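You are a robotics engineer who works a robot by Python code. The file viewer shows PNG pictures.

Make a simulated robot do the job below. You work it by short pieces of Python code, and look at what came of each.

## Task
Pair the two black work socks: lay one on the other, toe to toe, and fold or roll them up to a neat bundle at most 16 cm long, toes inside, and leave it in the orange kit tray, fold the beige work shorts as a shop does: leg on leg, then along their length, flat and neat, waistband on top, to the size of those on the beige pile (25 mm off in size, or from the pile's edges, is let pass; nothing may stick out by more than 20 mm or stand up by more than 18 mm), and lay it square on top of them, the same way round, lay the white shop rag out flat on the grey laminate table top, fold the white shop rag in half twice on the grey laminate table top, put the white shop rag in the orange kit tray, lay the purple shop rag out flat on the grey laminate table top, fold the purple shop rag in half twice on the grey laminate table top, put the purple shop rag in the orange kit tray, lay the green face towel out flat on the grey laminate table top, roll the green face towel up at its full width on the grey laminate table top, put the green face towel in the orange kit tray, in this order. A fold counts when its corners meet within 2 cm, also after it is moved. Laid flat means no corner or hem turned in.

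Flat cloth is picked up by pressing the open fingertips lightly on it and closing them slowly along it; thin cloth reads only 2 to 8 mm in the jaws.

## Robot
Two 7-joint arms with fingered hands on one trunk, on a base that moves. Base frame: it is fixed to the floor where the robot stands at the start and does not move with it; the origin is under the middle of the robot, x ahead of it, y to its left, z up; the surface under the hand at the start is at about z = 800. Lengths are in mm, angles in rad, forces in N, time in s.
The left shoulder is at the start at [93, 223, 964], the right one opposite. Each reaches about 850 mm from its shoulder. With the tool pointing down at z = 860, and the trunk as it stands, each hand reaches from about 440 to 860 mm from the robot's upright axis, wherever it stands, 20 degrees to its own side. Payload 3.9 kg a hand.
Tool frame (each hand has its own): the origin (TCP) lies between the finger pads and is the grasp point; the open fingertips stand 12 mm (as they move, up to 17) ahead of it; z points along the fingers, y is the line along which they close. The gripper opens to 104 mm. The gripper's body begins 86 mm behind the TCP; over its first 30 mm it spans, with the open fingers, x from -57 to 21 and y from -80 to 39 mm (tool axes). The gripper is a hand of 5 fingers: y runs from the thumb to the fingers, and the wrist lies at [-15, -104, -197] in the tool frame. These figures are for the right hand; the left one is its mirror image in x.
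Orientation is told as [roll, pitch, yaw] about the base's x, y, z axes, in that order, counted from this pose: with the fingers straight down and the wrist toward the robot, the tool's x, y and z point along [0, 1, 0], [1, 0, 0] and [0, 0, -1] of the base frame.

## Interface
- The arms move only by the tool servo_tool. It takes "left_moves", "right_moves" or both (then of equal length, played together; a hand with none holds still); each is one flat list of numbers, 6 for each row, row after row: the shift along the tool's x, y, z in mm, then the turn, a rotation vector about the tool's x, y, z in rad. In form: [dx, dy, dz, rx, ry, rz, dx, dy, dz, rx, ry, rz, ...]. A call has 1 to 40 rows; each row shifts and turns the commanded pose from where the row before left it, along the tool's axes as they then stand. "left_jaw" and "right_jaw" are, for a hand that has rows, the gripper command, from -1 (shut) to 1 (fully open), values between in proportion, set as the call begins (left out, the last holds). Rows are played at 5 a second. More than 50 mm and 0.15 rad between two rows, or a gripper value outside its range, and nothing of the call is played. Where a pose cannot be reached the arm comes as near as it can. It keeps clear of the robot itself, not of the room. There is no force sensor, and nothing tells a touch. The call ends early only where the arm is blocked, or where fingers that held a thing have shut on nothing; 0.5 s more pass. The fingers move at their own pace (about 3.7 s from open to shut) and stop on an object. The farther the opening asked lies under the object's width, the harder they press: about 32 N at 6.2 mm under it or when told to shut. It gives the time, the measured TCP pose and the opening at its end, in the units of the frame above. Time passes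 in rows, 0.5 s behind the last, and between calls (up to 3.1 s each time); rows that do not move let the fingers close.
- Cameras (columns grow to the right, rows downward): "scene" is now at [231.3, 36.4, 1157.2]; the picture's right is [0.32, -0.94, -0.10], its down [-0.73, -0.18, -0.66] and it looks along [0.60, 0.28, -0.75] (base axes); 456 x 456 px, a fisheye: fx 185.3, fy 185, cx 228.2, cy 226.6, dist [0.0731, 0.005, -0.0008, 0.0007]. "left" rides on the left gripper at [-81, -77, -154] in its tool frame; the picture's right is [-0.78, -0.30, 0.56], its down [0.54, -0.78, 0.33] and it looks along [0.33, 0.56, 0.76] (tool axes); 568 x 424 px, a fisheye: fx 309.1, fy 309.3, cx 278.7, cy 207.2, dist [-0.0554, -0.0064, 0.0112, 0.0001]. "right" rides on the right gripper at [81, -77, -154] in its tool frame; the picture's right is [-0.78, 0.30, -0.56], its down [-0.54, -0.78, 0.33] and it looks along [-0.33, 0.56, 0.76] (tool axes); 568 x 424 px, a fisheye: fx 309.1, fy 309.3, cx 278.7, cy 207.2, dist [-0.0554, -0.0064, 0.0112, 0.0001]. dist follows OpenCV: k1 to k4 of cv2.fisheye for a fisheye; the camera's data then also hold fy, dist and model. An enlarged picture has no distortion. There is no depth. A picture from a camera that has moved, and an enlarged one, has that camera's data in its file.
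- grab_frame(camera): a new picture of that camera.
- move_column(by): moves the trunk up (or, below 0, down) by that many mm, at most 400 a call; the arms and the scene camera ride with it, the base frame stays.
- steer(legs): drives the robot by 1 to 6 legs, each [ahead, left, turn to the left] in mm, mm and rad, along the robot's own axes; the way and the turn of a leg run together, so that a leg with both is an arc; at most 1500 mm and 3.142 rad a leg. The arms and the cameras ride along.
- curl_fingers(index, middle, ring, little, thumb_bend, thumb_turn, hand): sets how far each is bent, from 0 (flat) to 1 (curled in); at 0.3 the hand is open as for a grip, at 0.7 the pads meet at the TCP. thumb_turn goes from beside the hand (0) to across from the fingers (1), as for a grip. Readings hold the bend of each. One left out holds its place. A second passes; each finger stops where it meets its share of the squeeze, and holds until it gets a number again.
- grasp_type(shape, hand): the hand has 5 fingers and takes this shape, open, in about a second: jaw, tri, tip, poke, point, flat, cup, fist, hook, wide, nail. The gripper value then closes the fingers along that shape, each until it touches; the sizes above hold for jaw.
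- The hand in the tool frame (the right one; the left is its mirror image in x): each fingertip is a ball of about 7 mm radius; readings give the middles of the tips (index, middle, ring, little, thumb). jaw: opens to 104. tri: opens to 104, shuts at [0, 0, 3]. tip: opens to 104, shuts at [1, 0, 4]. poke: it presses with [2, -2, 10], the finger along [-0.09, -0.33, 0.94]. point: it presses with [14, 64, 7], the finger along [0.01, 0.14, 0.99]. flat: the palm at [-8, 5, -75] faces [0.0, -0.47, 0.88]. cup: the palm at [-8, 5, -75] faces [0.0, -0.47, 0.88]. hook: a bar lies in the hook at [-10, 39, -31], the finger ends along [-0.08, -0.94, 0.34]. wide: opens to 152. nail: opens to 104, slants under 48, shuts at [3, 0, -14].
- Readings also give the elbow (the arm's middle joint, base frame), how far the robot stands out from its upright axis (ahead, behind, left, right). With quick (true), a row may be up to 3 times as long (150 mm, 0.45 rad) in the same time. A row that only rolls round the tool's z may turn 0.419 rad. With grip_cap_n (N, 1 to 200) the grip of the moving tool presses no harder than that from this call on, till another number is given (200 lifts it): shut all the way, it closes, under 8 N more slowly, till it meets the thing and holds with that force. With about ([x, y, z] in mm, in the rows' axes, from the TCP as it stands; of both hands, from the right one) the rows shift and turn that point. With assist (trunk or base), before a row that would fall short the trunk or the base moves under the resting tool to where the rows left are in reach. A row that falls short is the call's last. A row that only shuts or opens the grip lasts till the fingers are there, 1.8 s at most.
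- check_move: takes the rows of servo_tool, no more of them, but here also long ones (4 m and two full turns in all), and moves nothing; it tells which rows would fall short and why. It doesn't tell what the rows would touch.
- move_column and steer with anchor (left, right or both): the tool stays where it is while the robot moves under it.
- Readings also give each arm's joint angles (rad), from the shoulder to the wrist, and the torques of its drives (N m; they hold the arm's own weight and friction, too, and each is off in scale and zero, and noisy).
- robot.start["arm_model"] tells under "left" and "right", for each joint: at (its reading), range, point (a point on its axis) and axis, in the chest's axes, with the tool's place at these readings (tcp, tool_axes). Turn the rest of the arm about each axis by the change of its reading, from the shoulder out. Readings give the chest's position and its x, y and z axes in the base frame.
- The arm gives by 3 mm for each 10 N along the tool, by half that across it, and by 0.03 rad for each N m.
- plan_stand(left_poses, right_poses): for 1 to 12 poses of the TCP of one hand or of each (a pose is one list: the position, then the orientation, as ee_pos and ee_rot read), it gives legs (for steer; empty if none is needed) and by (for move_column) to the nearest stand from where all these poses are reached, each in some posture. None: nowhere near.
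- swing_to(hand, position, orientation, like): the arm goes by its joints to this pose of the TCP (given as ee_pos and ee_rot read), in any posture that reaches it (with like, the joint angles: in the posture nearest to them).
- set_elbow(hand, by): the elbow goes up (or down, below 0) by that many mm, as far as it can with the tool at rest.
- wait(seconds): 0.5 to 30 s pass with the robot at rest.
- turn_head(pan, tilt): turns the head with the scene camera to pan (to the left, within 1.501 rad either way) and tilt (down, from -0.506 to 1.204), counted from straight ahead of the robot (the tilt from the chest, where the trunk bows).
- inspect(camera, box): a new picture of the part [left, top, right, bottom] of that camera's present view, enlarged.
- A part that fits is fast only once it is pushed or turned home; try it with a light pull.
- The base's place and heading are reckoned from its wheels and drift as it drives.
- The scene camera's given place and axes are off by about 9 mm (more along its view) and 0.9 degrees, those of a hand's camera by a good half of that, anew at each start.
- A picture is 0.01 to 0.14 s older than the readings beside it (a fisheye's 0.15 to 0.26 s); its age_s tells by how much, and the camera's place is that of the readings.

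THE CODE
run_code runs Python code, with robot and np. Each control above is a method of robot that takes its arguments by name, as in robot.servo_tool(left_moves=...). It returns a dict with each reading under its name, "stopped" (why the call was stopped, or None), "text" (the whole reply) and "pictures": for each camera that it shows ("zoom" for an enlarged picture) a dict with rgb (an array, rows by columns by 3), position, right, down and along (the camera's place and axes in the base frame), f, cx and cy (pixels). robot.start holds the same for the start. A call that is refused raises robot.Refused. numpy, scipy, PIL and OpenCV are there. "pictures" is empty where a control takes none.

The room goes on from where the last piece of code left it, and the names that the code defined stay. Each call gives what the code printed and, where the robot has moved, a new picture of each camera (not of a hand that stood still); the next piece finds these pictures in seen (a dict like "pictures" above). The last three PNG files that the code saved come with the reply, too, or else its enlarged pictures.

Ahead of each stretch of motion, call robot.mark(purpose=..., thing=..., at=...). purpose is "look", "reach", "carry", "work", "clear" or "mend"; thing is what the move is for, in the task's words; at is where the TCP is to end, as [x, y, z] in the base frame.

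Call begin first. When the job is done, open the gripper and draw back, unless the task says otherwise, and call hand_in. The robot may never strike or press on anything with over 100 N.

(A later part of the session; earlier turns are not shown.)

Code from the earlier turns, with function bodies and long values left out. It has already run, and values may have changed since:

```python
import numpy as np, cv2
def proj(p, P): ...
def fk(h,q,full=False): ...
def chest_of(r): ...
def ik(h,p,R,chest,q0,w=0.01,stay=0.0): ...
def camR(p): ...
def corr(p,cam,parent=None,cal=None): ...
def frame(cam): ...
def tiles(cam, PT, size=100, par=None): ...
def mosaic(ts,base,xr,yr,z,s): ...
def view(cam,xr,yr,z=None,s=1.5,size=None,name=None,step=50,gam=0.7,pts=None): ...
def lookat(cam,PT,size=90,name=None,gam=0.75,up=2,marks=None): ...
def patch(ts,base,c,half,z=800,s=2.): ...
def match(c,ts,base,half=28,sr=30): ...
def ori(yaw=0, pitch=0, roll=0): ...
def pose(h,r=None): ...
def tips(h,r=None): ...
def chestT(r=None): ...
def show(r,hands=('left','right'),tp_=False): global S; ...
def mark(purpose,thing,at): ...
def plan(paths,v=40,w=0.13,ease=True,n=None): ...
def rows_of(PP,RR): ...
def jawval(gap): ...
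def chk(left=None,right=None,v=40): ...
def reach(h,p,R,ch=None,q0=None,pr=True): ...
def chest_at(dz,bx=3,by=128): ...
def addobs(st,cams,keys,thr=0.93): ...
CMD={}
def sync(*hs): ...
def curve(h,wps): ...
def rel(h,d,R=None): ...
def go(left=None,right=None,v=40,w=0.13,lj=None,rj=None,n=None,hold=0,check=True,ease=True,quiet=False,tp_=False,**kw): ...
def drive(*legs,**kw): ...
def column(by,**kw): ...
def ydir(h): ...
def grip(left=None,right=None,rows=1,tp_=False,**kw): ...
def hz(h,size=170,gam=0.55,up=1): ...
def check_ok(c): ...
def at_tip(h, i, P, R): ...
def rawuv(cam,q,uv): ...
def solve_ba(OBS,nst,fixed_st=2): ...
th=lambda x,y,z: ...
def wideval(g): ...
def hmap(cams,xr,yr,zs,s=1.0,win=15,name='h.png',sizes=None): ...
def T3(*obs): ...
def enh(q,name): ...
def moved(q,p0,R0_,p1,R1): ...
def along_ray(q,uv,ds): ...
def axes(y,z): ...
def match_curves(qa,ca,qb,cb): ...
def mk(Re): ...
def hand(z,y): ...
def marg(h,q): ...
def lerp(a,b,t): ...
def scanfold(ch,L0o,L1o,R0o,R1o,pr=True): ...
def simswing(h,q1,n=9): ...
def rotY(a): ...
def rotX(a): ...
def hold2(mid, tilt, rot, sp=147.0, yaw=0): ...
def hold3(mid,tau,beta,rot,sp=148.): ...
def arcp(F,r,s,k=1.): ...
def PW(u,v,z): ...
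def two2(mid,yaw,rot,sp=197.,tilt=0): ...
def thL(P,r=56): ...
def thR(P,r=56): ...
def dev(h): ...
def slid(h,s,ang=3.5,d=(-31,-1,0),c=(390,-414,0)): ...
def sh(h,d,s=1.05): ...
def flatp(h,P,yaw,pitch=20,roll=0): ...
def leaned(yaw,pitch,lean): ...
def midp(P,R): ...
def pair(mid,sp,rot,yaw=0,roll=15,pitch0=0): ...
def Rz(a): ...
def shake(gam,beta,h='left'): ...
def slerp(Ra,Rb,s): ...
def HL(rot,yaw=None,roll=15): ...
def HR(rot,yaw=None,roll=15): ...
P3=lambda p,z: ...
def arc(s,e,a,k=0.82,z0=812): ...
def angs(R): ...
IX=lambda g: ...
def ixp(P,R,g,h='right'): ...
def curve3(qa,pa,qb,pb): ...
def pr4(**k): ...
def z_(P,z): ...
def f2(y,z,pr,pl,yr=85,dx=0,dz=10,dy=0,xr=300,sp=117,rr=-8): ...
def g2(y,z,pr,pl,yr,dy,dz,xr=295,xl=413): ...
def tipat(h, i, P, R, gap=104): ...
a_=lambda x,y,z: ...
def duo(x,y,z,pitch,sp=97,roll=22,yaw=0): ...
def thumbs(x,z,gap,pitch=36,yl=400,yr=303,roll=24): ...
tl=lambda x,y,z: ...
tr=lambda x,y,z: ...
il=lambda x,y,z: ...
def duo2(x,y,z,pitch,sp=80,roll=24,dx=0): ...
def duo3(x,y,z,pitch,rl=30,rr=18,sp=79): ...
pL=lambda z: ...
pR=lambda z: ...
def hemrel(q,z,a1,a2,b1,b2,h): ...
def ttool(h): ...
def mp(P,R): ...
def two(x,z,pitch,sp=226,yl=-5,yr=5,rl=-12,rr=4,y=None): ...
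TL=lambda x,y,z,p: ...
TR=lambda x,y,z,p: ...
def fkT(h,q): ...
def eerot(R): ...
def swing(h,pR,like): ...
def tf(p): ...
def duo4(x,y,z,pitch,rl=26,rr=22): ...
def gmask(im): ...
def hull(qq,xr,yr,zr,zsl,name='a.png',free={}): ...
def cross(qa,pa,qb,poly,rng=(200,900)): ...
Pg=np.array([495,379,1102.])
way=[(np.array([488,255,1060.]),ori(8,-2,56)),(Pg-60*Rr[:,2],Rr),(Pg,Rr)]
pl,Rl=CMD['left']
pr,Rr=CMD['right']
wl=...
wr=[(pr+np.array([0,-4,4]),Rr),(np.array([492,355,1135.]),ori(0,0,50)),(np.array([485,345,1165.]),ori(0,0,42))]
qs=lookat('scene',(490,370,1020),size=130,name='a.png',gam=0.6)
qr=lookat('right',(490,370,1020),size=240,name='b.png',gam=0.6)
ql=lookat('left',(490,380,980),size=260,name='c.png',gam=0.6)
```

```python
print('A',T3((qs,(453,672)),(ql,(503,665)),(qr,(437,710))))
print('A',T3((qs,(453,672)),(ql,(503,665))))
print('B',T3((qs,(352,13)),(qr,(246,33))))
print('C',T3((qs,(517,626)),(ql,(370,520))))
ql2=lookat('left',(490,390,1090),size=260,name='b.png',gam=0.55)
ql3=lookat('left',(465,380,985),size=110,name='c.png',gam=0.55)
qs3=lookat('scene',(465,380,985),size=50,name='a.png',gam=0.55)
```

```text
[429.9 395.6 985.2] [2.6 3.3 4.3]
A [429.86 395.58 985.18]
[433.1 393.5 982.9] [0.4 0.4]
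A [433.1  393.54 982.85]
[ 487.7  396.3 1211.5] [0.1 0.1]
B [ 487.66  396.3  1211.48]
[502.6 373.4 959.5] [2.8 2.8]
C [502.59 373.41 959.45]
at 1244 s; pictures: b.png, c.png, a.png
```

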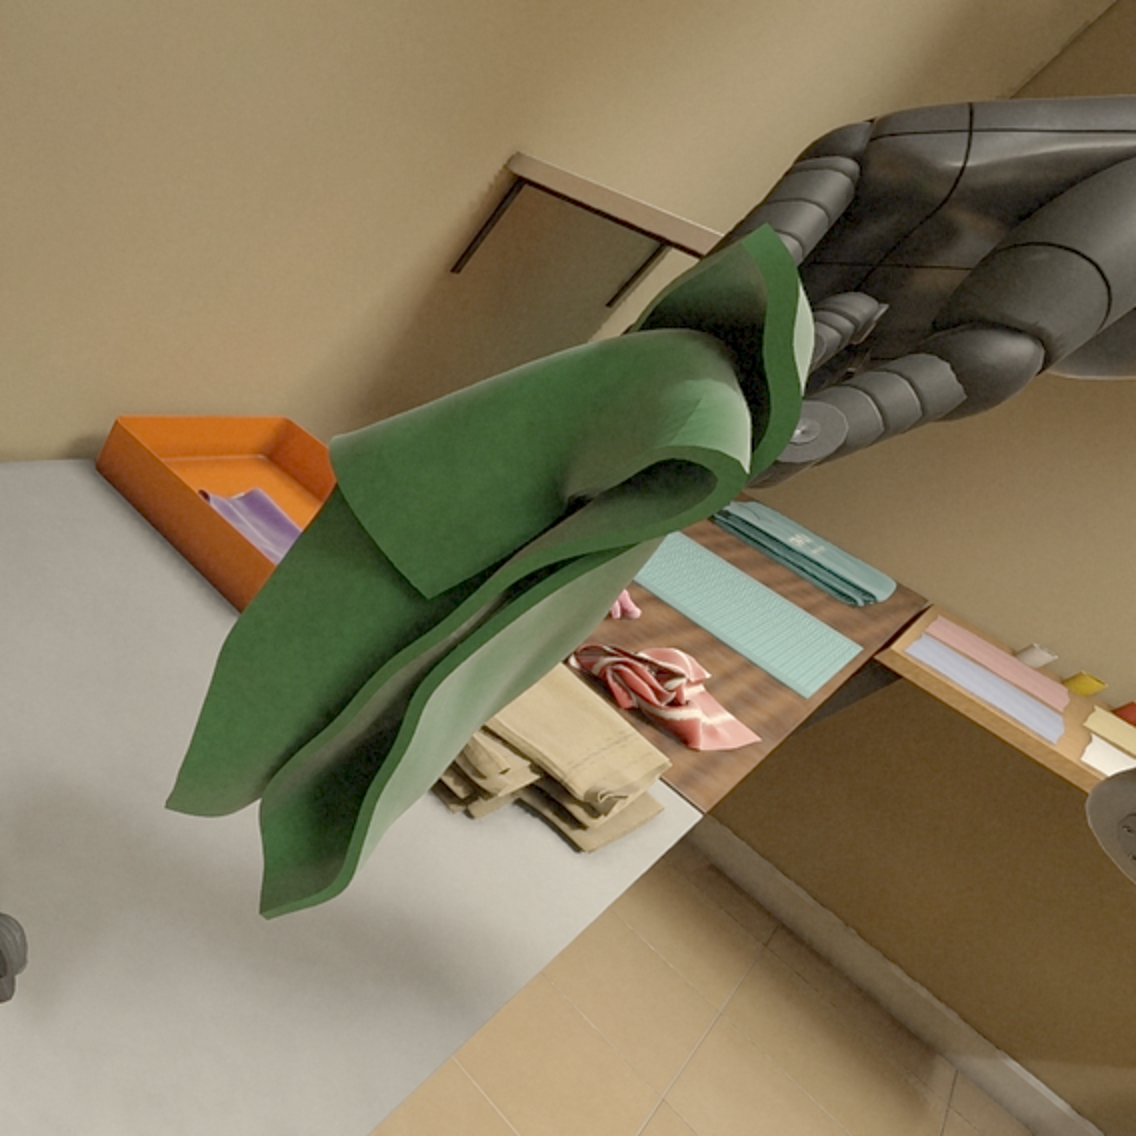

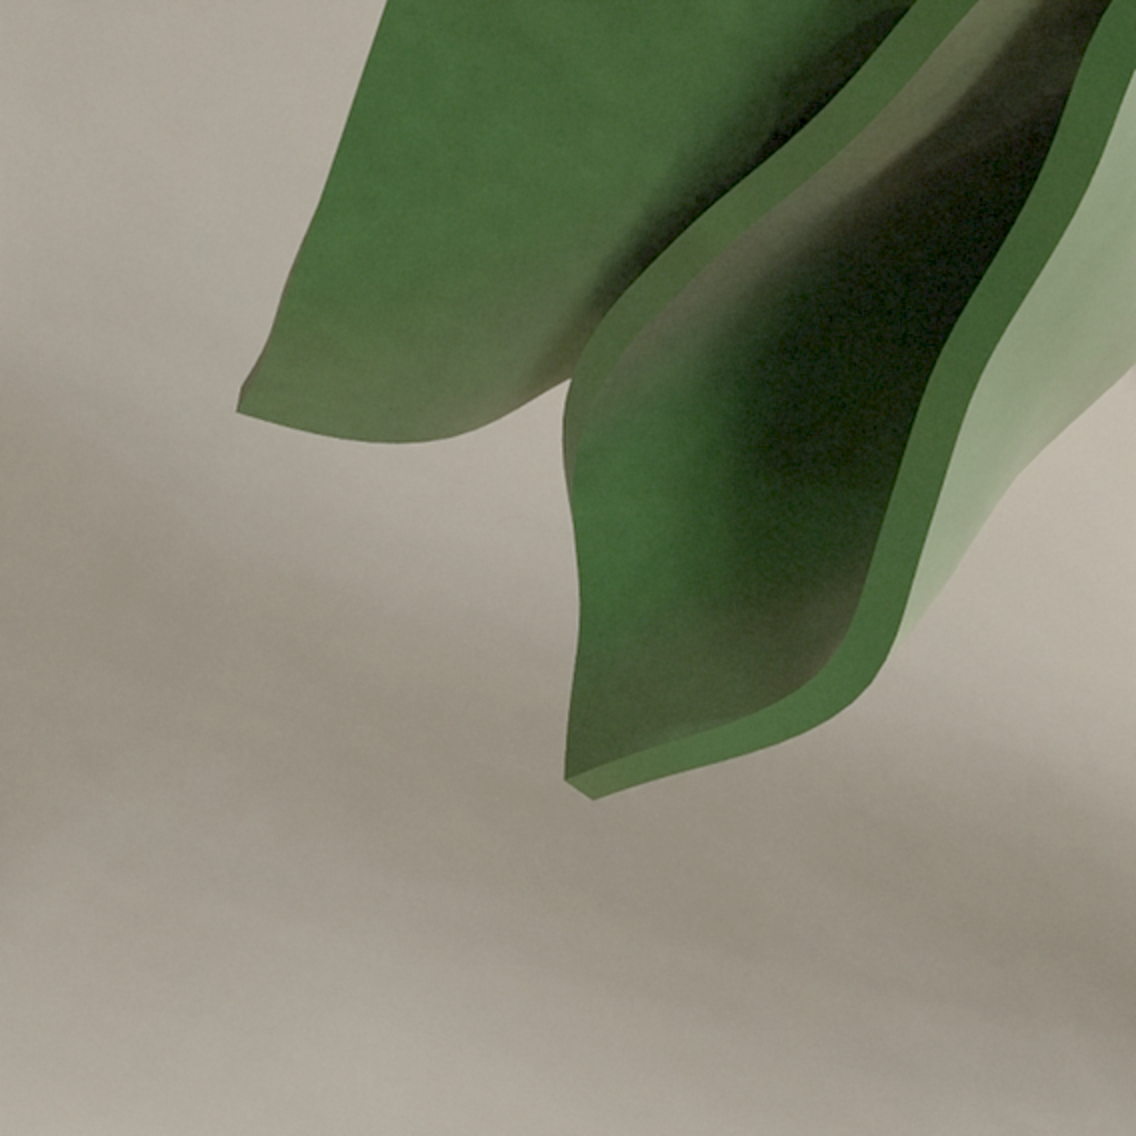

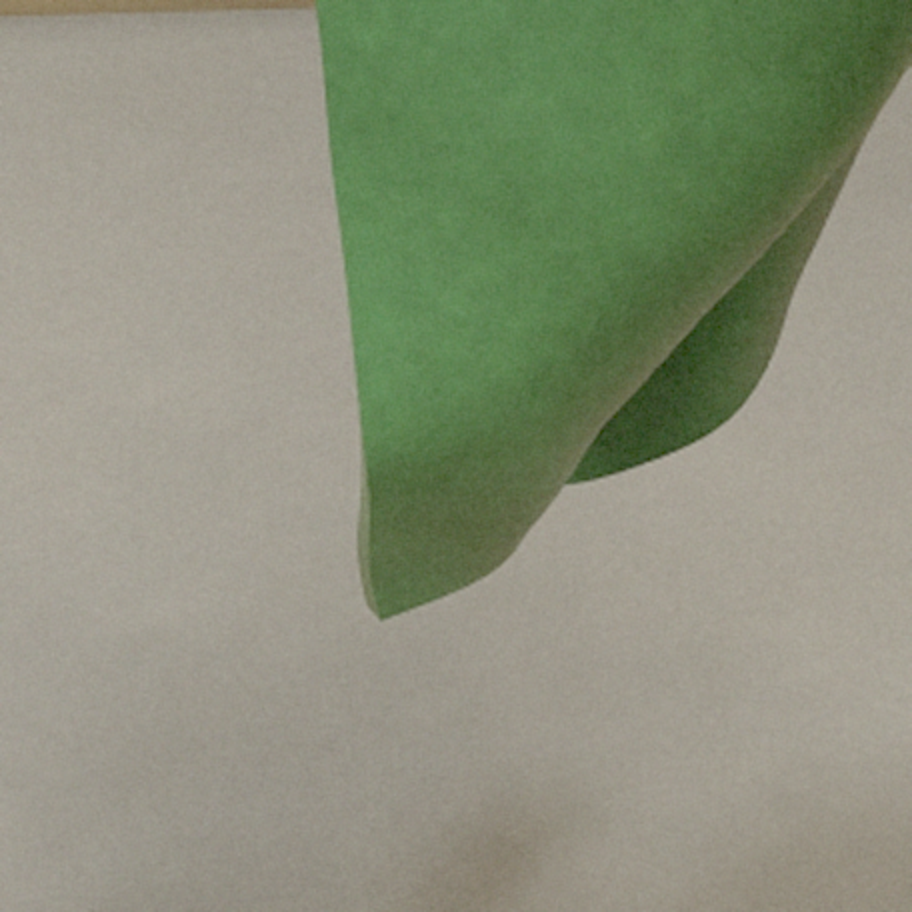

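```python
hs=[(380,618),(364,590),(363,520),(365,460),(352,300),(335,150),(318,0)]
for pa in [(580,788),(680,755),(790,720),(850,680),(885,600),(925,440),(975,330),(1050,200)]:
    print(pa,cross(ql3,pa,qs3,hs,rng=(150,500)))
print(ql3['position'])
# other hem / spoon bottom silhouettes
hs2=[(380,618),(450,592),(505,565),(570,480),(620,400),(750,270)]
for pa in [(575,700),(580,600),(568,450),(585,350),(650,270)]:
    print(pa,cross(ql3,pa,qs3,hs2,rng=(150,500)))
```

```text
(580, 788) (array([433.9, 396.2, 984. ]), np.float64(0.3))
(680, 755) (array([431. , 394.8, 998.1]), np.float64(1.2))
(790, 720) (array([ 427.9,  391.7, 1011. ]), np.float64(0.2))
(850, 680) (array([ 428.1,  390.6, 1019.8]), np.float64(1.1))
(885, 600) (array([ 432.7,  390.2, 1029.7]), np.float64(0.6))
(925, 440) (array([ 443. ,  390.8, 1046.7]), np.float64(0.7))
(975, 330) (array([ 448.5,  391.1, 1059.5]), np.float64(1.1))
(1050, 200) (array([ 453.8,  390.2, 1074.3]), np.float64(11.1))
[ 419.57  637.12 1208.32]
(575, 700) (array([443.2, 383.3, 980.3]), np.float64(0.2))
(580, 600) (array([453.4, 373.2, 982.4]), np.float64(0.7))
(568, 450) (array([470.1, 363.6, 988.6]), np.float64(1.1))
(585, 350) (array([479.8, 355.5, 994.9]), np.float64(0.9))
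(650, 270) (array([ 484.2,  344.7, 1003.2]), np.float64(1.2))
at 1244 s; pictures: none, as the robot has not moved
```

```python
Rl=ori(18,0,-58); Pg=np.array([437,387,998.])-2*Rl[:,2]
way=[(np.array([445,480,1030.]),ori(6,0,-56)),(Pg-32*Rl[:,2],Rl)]
print(Rl[:,2],chk(left=way+[(Pg,Rl)])['text'][:60])
mark('reach','green face towel',Pg)
go(left=way,lj=jawval(21),hold=3)
ql3=lookat('left',(440,392,1000),size=110,name='c.png',gam=0.55)
qs3=lookat('scene',(440,392,1000),size=50,name='a.png',gam=0.55)
print(tips('left')[[0,4]])
```

```text
[ 0.26 -0.81 -0.53] every row is in reach
left fingertips at the last pose, as n
t 1245.2 stopped None baseT [-122.  279.] 0.015
  left [ 427.4  414.9 1016. ] ypr [ 17.8   0.1 -58.2] gap 18.4 q [ 1.17  0.98 -0.82  2.08  0.96 -0.93  1.71] el [ 95. 767. 994.]
[[ 444.25  416.58 1013.74]
 [ 411.1   406.98 1013.58]]
at 1245 s; pictures: scene, left, c.png, a.png
```

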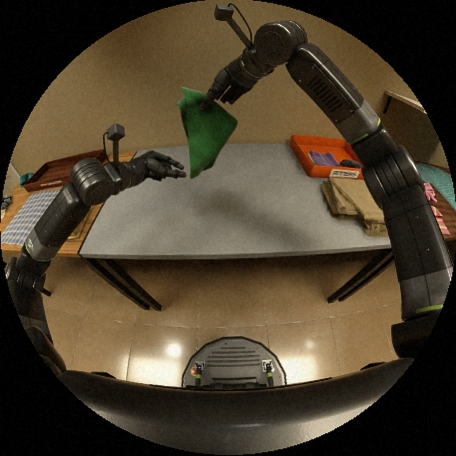

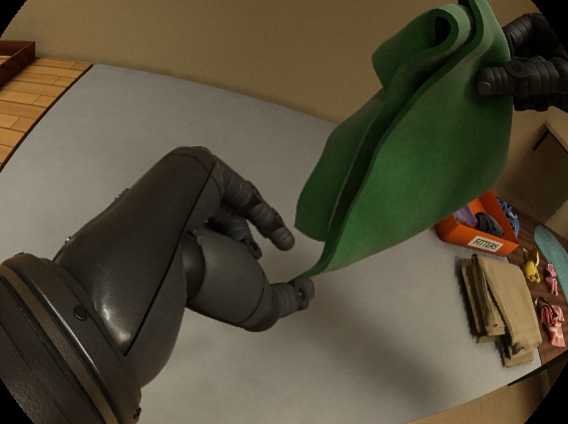

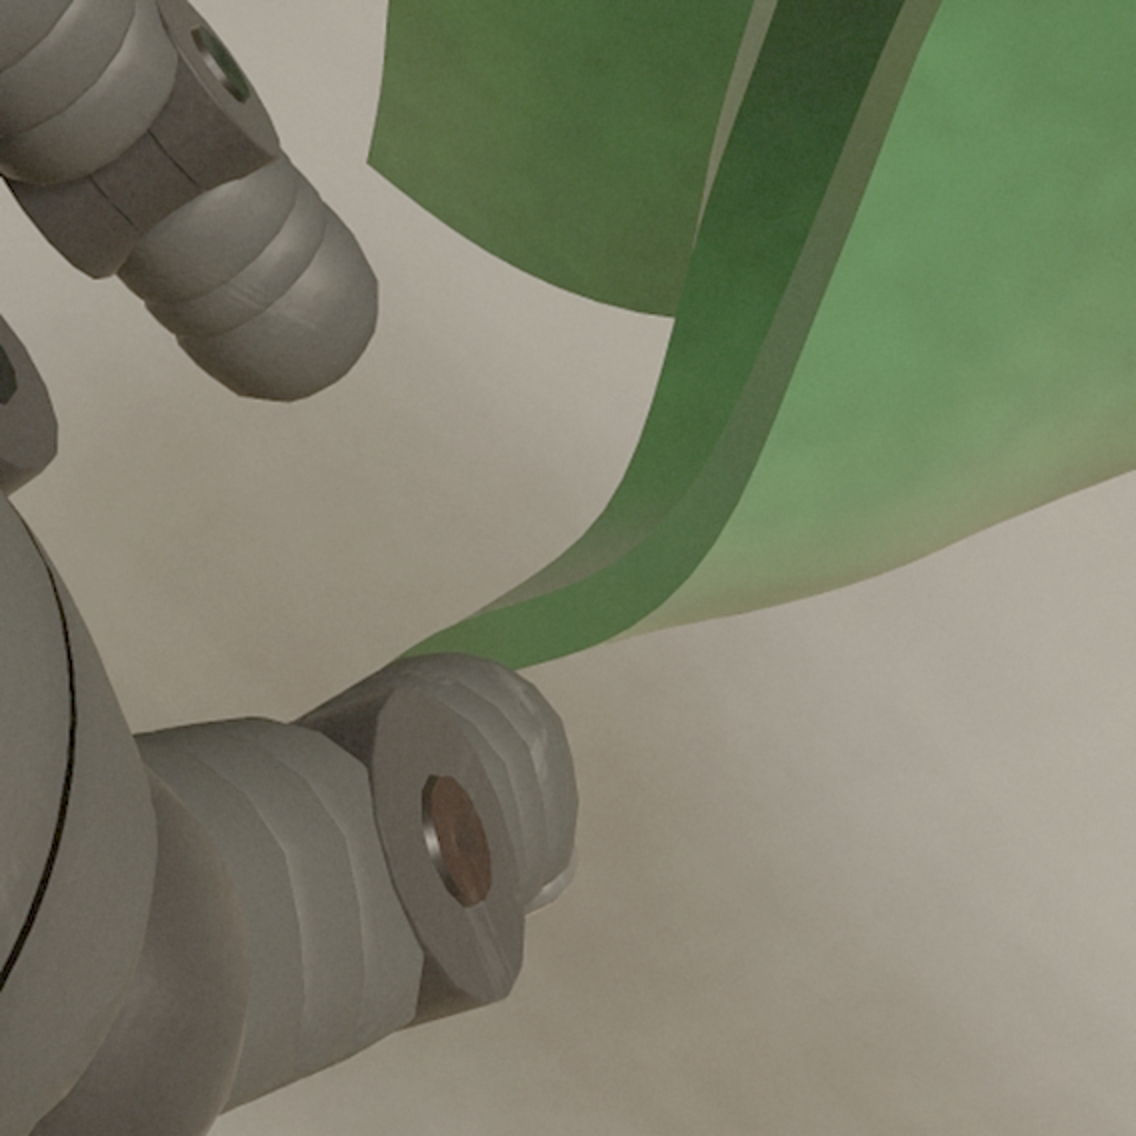

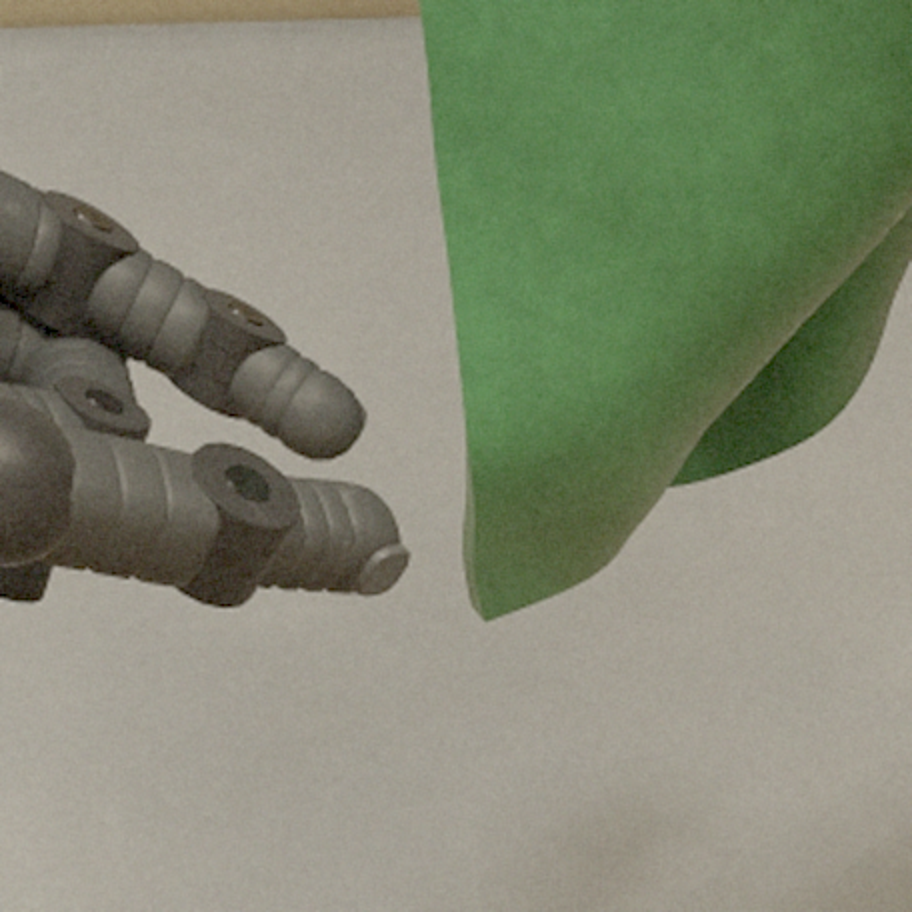

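```python
hs=[(484,620),(470,590),(469,520),(470,450),(456,300),(440,150),(422,0)]
for pa in [(470,645),(560,625),(640,590),(700,525),(760,400),(850,190)]:
    print(pa,cross(ql3,pa,qs3,hs,rng=(150,400)))
print(proj(ql3,np.array([[434,396,984.],[437,387,998]])),proj(ql3,tips('left')[[0,4]]),proj(qs3,tips('left')[[0,4]]))
```

```text
(470, 645) (array([434.6, 395.6, 993.1]), np.float64(0.7))
(560, 625) (array([ 431.5,  393.4, 1002.7]), np.float64(0.3))
(640, 590) (array([ 429.9,  391.8, 1011.2]), np.float64(1.0))
(700, 525) (array([ 431.2,  390.7, 1018.2]), np.float64(0.6))
(760, 400) (array([ 435.2,  390.8, 1027.5]), np.float64(1.1))
(850, 190) (array([ 442.4,  390.7, 1041.1]), np.float64(1.1))
[[414.22 709.8 ]
 [604.21 603.98]] [[306.06 321.56]
 [469.24 800.22]] [[323.04 409.68]
 [349.6  530.17]]
at 1245 s; pictures: none, as the robot has not moved
```

```python
Pg=np.array([437.5,386,999.5])
mark('reach','green face towel',Pg)
go(left=[(Pg,Rl)],n=4,hold=1,quiet=True)
go(left=[(Pg,Rl)],n=1,lj=-1,hold=7,grip_cap_n=12)
ql3=lookat('left',(438,388,1000),size=110,name='c.png',gam=0.55)
qs3=lookat('scene',(440,392,1000),size=50,name='a.png',gam=0.55)
```

```text
t 1249.4 stopped None baseT [-122.  279.] 0.015
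  left [436.7 386.7 999.5] ypr [ 18.2  -0.  -58.2] gap 0.0 q [ 1.15  0.88 -0.85  2.07  0.85 -0.96  1.76] el [115. 746. 977.]
at 1249 s; pictures: scene, left, c.png, a.png
```

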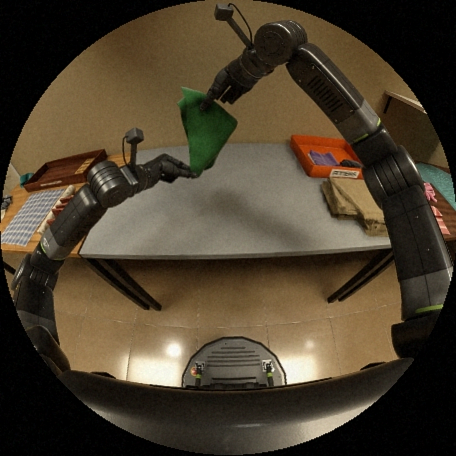

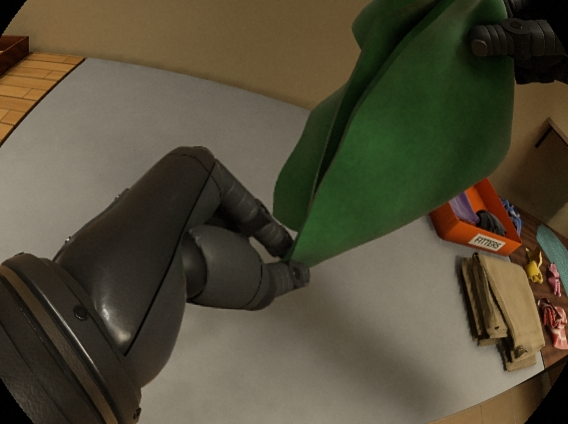

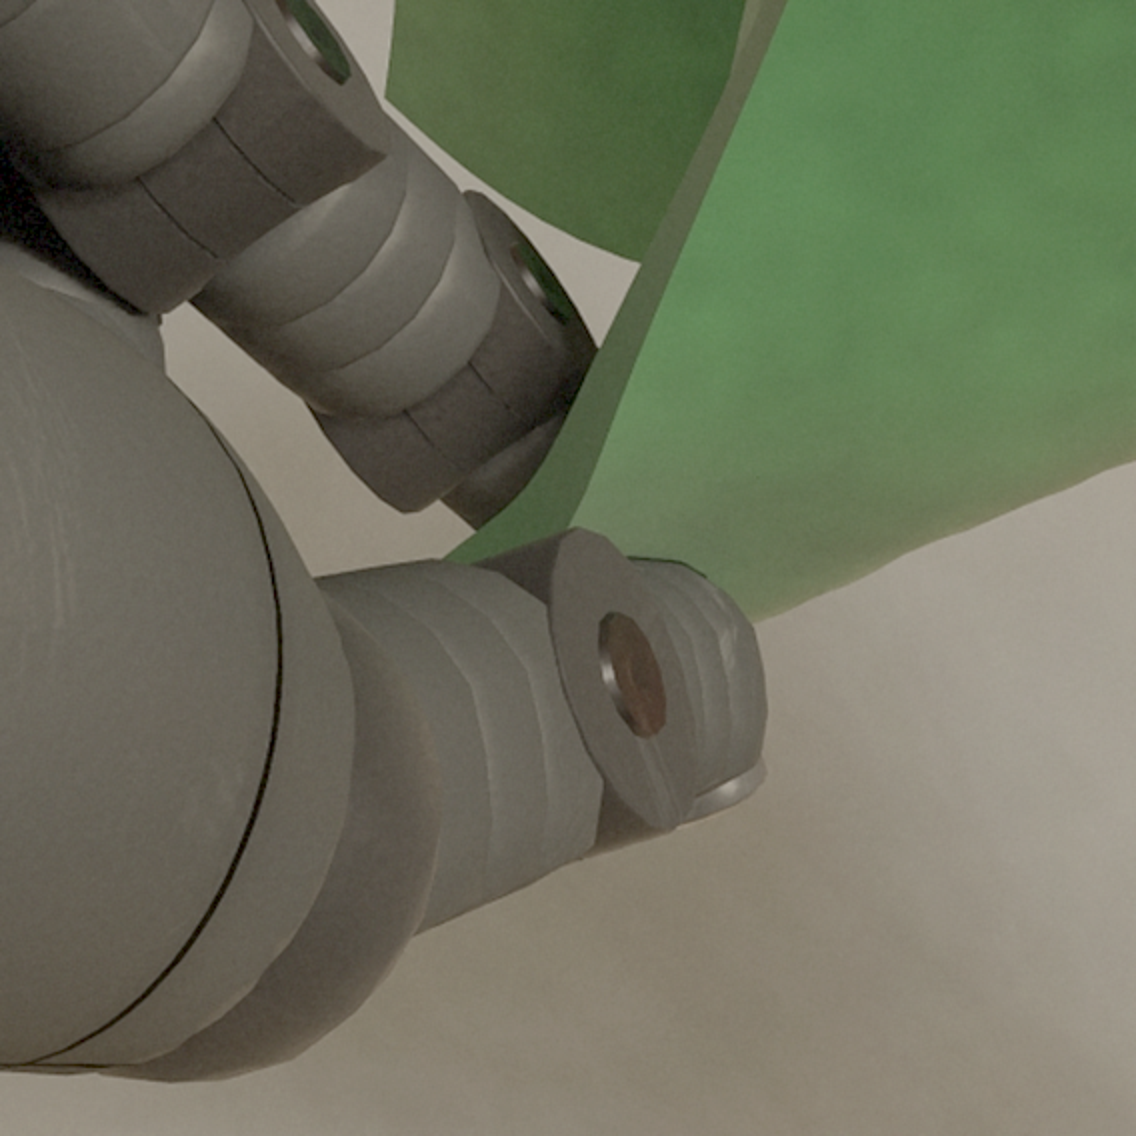

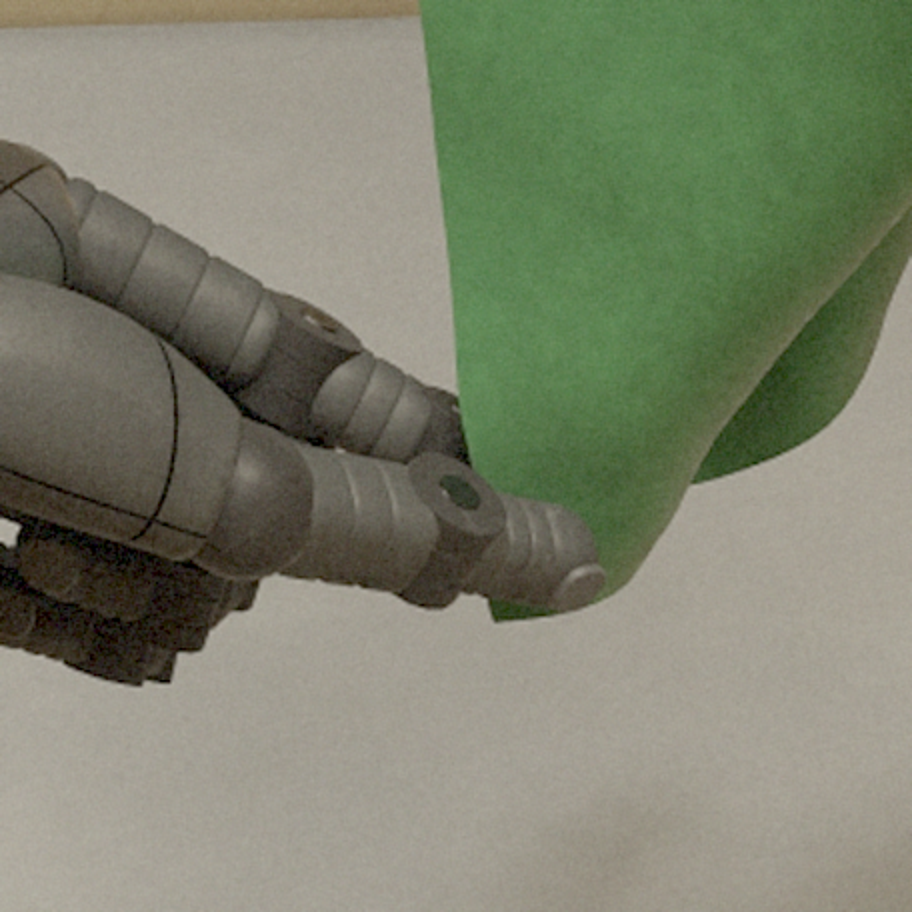

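```python
wl=[(np.array([440,455,1035.]),ori(14,3,-38)),(np.array([448,485,1105.]),ori(8,8,-16)),(np.array([455,465,1165.]),ori(4,14,2))]
wr=[(np.array([483,340,1142.]),ori(0,0,36)),(np.array([480,322,1118.]),ori(0,2,26)),(np.array([478,308,1100.]),ori(0,4,18))]
print(chk(left=wl,right=wr)['text'][:300])
mark('work','green face towel',wl[-1][0])
go(left=wl,right=wr,v=28,hold=3)
qs=lookat('scene',(470,370,1060),size=150,name='a.png',gam=0.6)
ql=lookat('left',(465,410,1100),size=260,name='c.png',gam=0.6)
```

```text
every row is in reach
left fingertips at the last pose, as now bent (base frame): [[275.0, 595.0, 1162.0], [251.0, 591.0, 1222.0], [240.0, 605.0, 1229.0], [233.0, 615.0, 1233.0], [262.0, 590.0, 1159.0]]
right fingertips at the last pose, as now bent (base frame): [[346.0, 457.0, 1098.0], [347.0, 426
t 1252.1 stopped None baseT [-122.  279.] 0.015
  left [ 454.6  464.8 1164.4] ypr [ 4.1 14.2  2.1] gap 0.0 q [ 1.96  0.62 -1.1   1.66  1.03 -1.73  0.89] el [ 185.  682. 1160.]
  right [ 477.8  308.5 1100.5] ypr [ 0.1  3.9 18.1] gap 0.4 q [ 1.87  0.28 -1.18  1.42  1.13 -1.47  1.2 ] el [ 245.  -15. 1142.]
at 1253 s; pictures: scene, right, left, a.png, c.png
```

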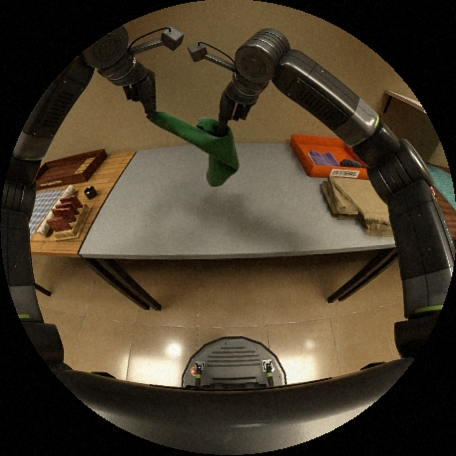

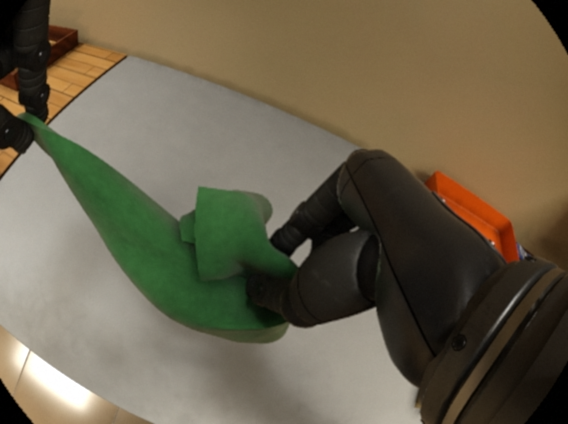

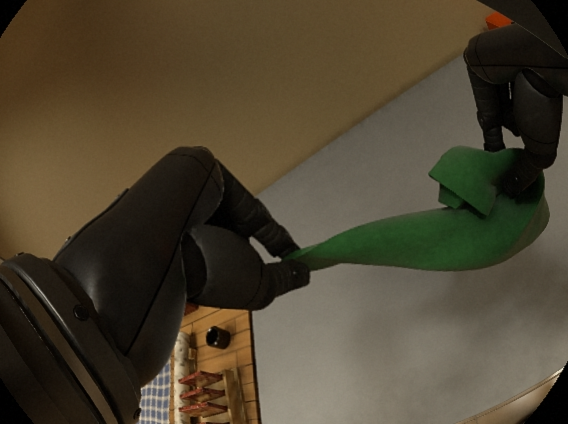

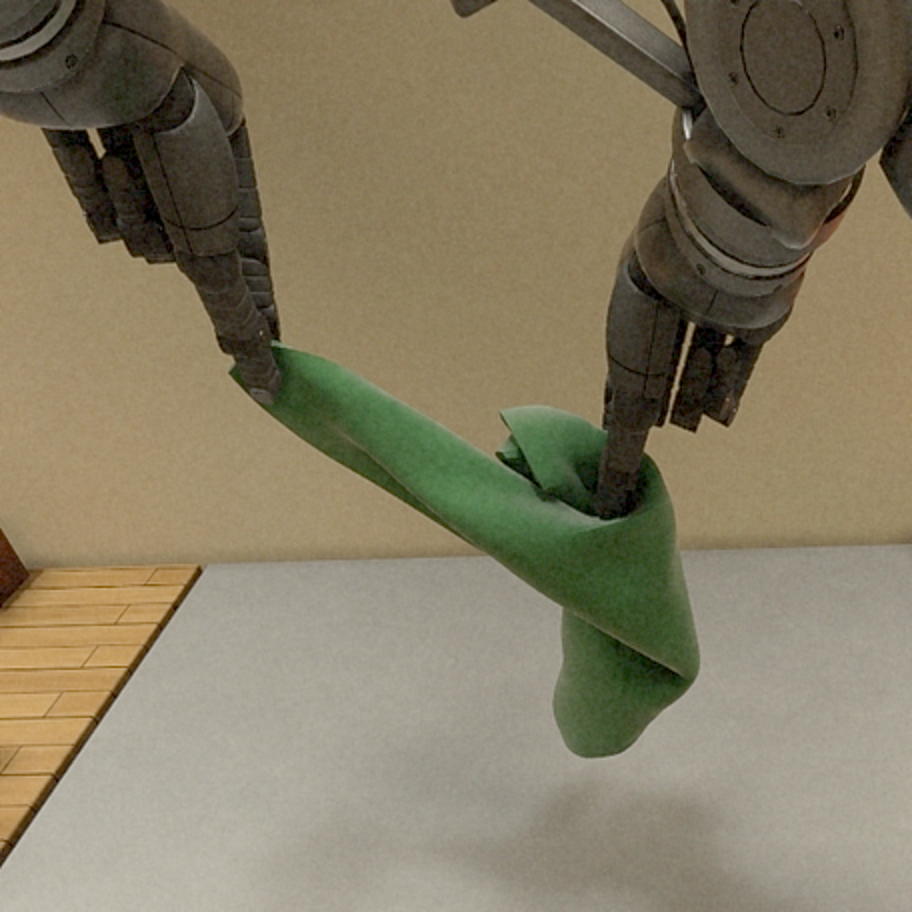

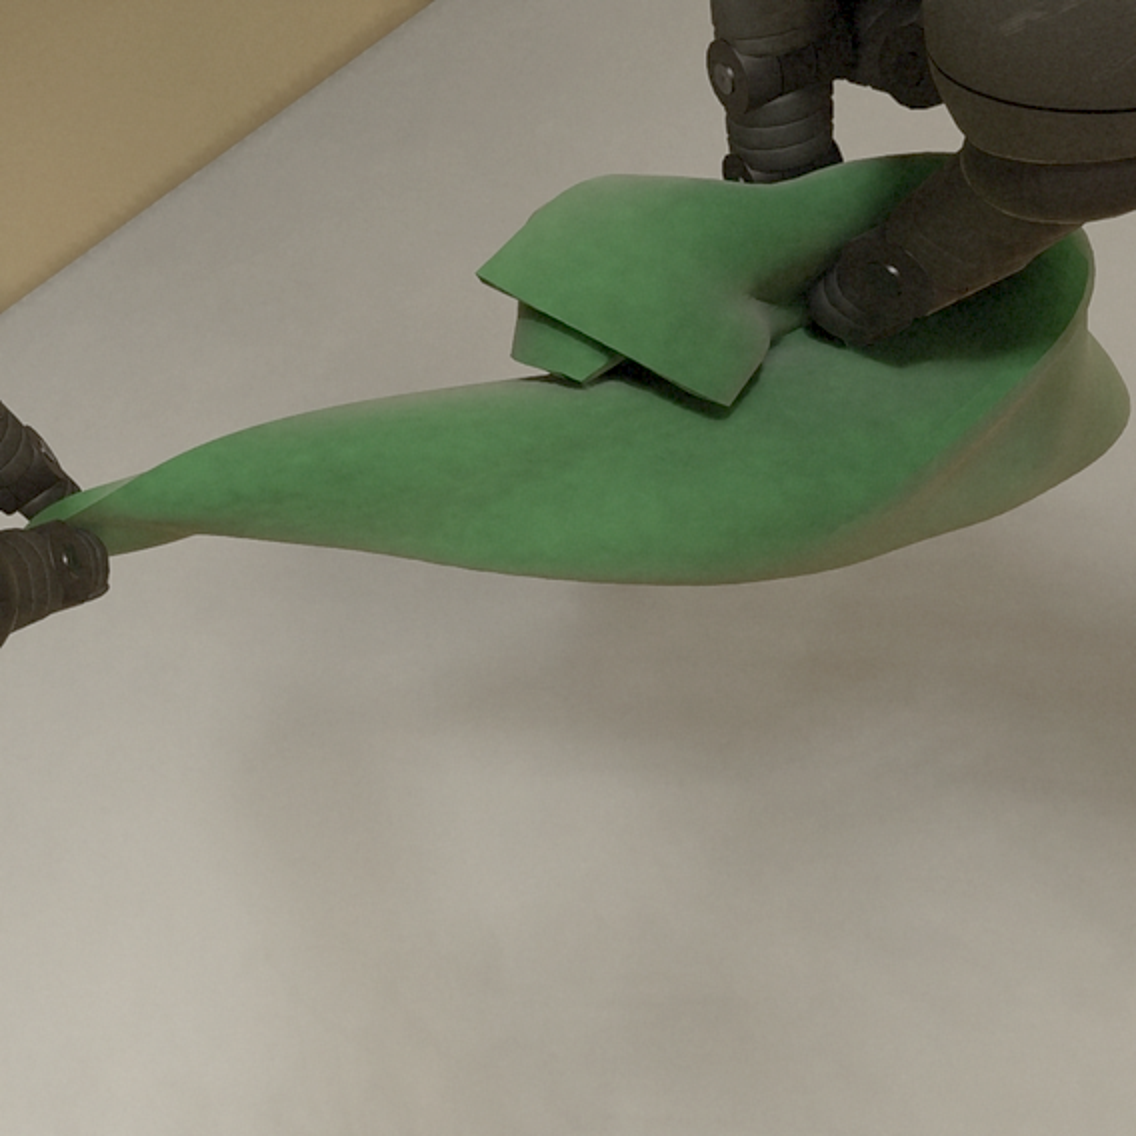

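```python
pr,Rr=CMD['right']
mark('clear','green face towel',pr)
go(right=[(pr,Rr)],n=1,rj=jawval(34),hold=5,quiet=True)
wl=[(np.array([456,460,1178.]),ori(3,15,0)),(np.array([460,445,1190.]),ori(2,17,-2)),(np.array([462,430,1195.]),ori(0,18,-4))]
wr=[(np.array([472,270,1112.]),ori(2,4,30)),(np.array([465,235,1075.]),ori(8,0,45)),(np.array([455,250,1010.]),ori(12,-2,54))]
print(chk(left=wl,right=wr)['text'][:100])
mark('reach','green face towel',wr[-1][0])
go(left=wl,right=wr,v=28,hold=8)
qs=lookat('scene',(470,410,1010),size=150,name='a.png',gam=0.6)
qr=lookat('right',(465,420,990),size=280,name='b.png',gam=0.6)
ql=lookat('left',(465,420,1050),size=200,name='c.png',gam=0.6)
```

```text
every row is in reach
left fingertips at the last pose, as now bent (base frame): [[294.0, 563.0, 11
t 1259.8 stopped None baseT [-122.  279.] 0.015
  left [ 461.5  430.1 1194.9] ypr [ 0.1 18.1 -4. ] gap 0.0 q [ 1.96  0.58 -1.03  1.62  1.04 -1.63  0.88] el [ 192.  671. 1162.]
  right [ 454.6  249.8 1010.4] ypr [11.8 -1.8 54. ] gap 36.2 q [ 1.33  0.64 -0.88  1.64  1.48 -0.98  0.96] el [ 189. -126.  992.]
at 1262 s; pictures: scene, right, left, a.png, b.png, c.png
```

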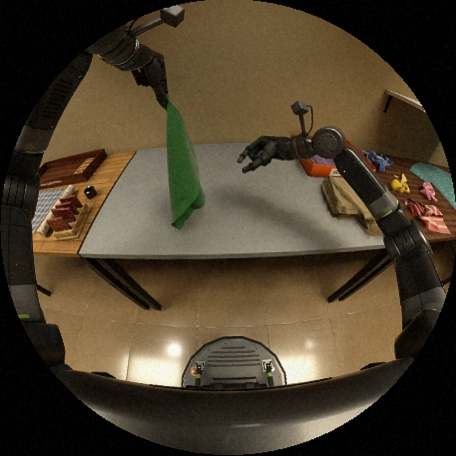

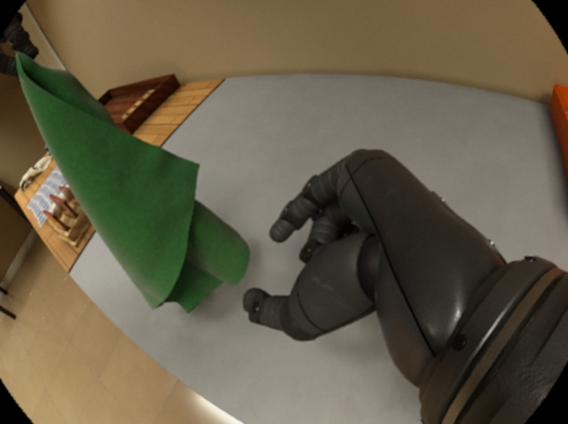

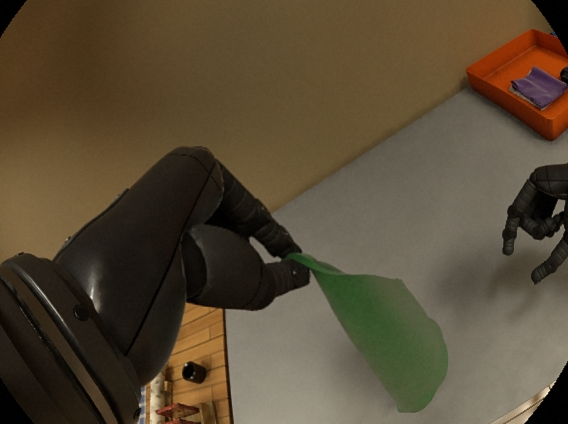

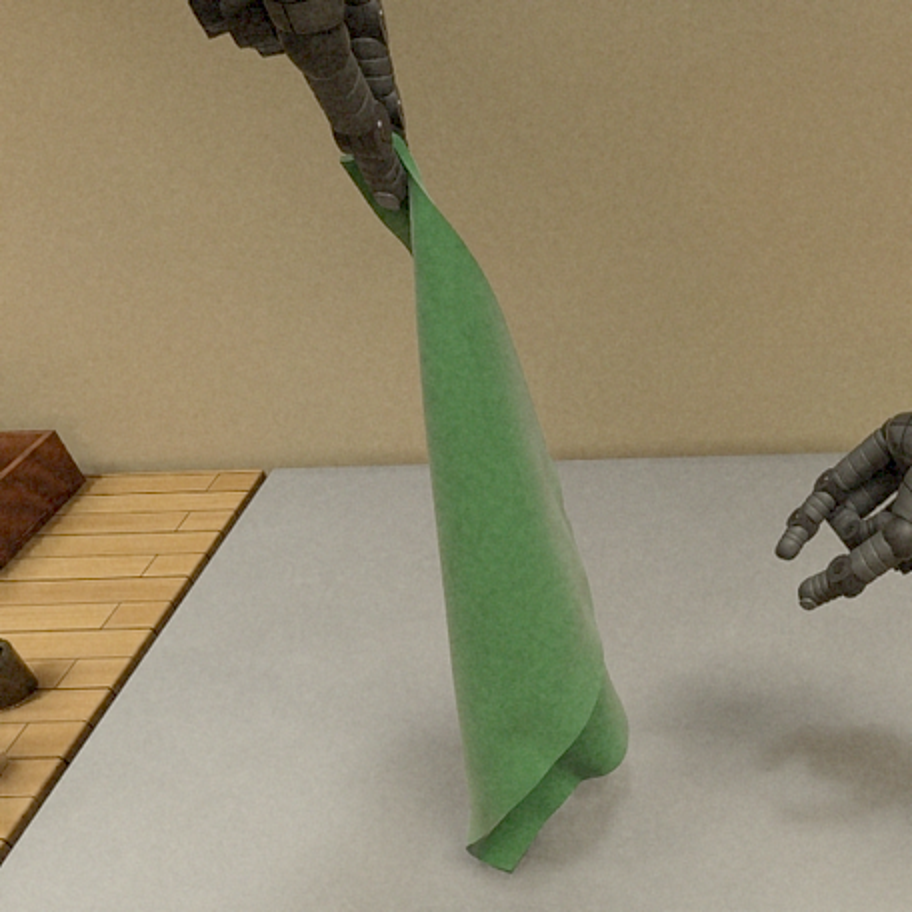

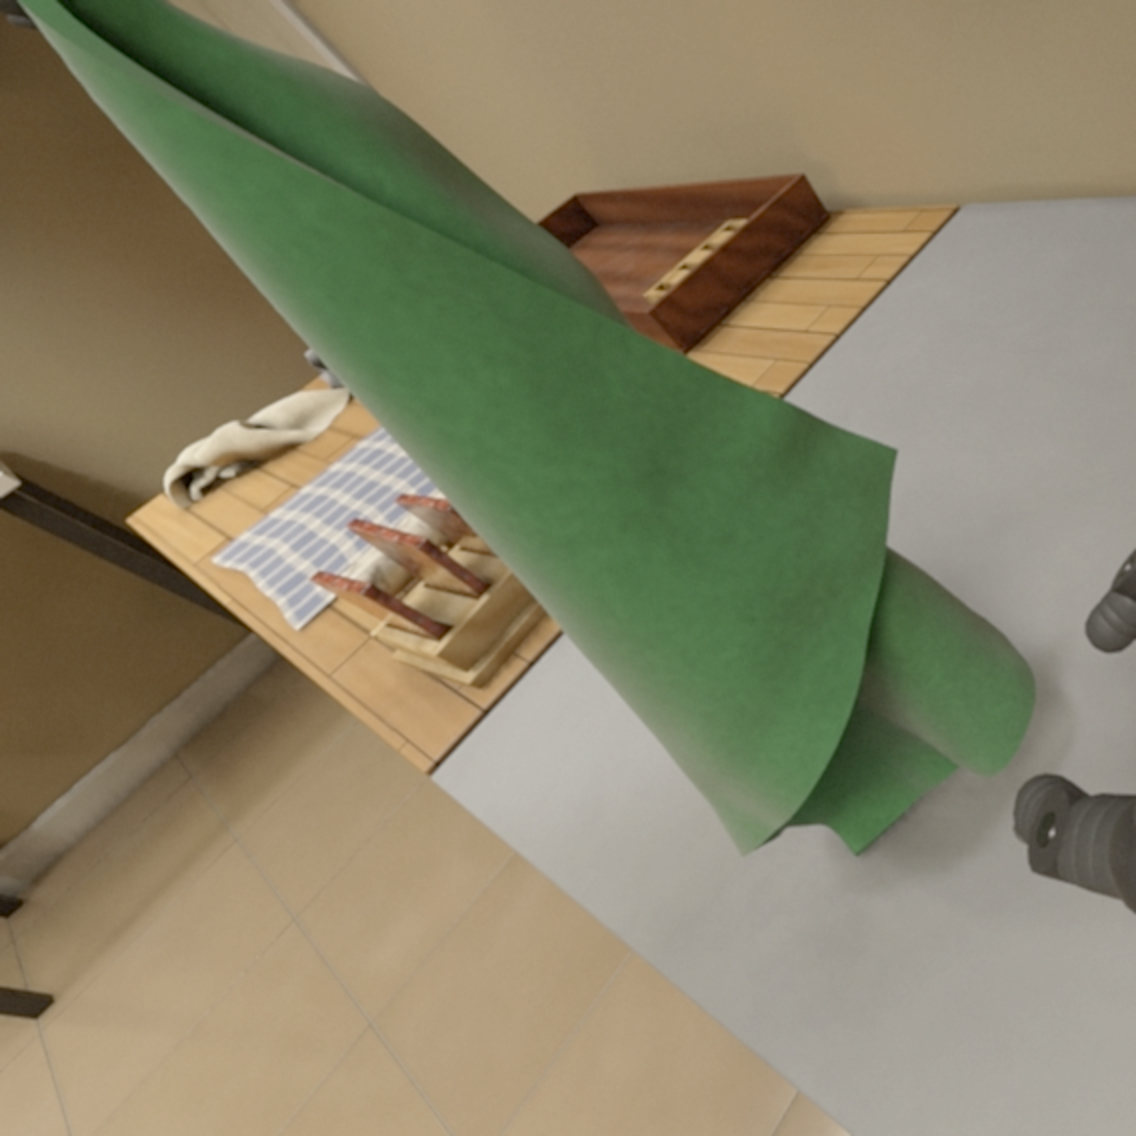

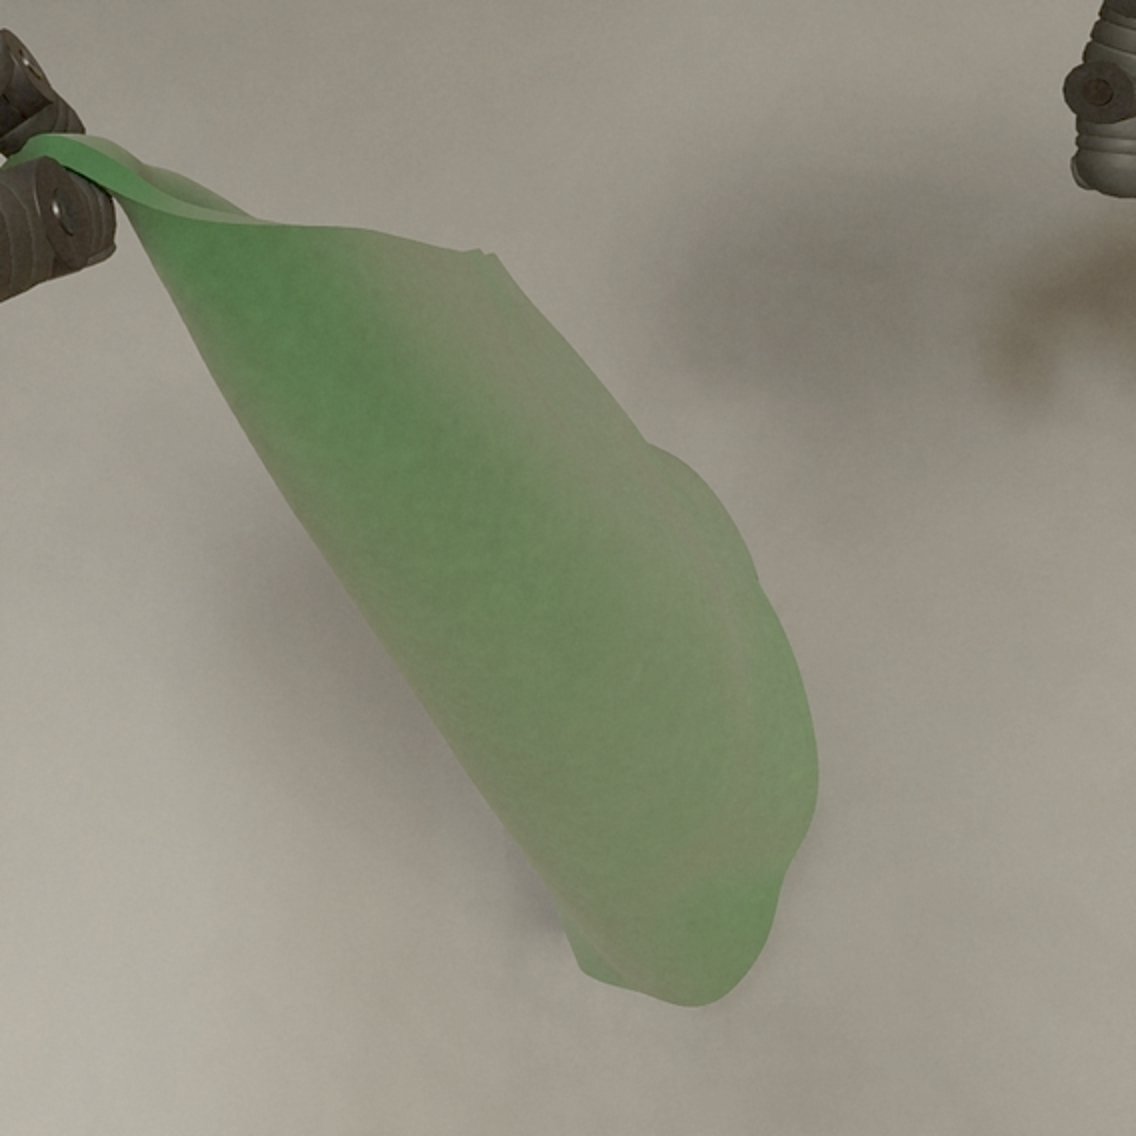

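```python
Bc=T3((qr,(896,452)),(ql,(493,255)));print(Bc, np.linalg.norm(Bc-pose('left')[0]))
print('C',T3((qr,(858,855)),(qs,(512,870))))
print(proj(qs,Bc))
qs2=lookat('scene',(462,425,1160),size=45,name='a.png',gam=0.55)
qr2=lookat('right',(462,425,1160),size=90,name='b.png',gam=0.55)
ql2=lookat('left',(462,428,1185),size=80,name='c.png',gam=0.55)
```

```text
[526.4 388.6 997.1] [0.8 0.8]
[526.37 388.55 997.15] 212.21460327219407
[400.  453.6 804.1] [0.3 0.3]
C [399.99 453.62 804.14]
[581.61 523.97]
at 1262 s; pictures: a.png, b.png, c.png
```

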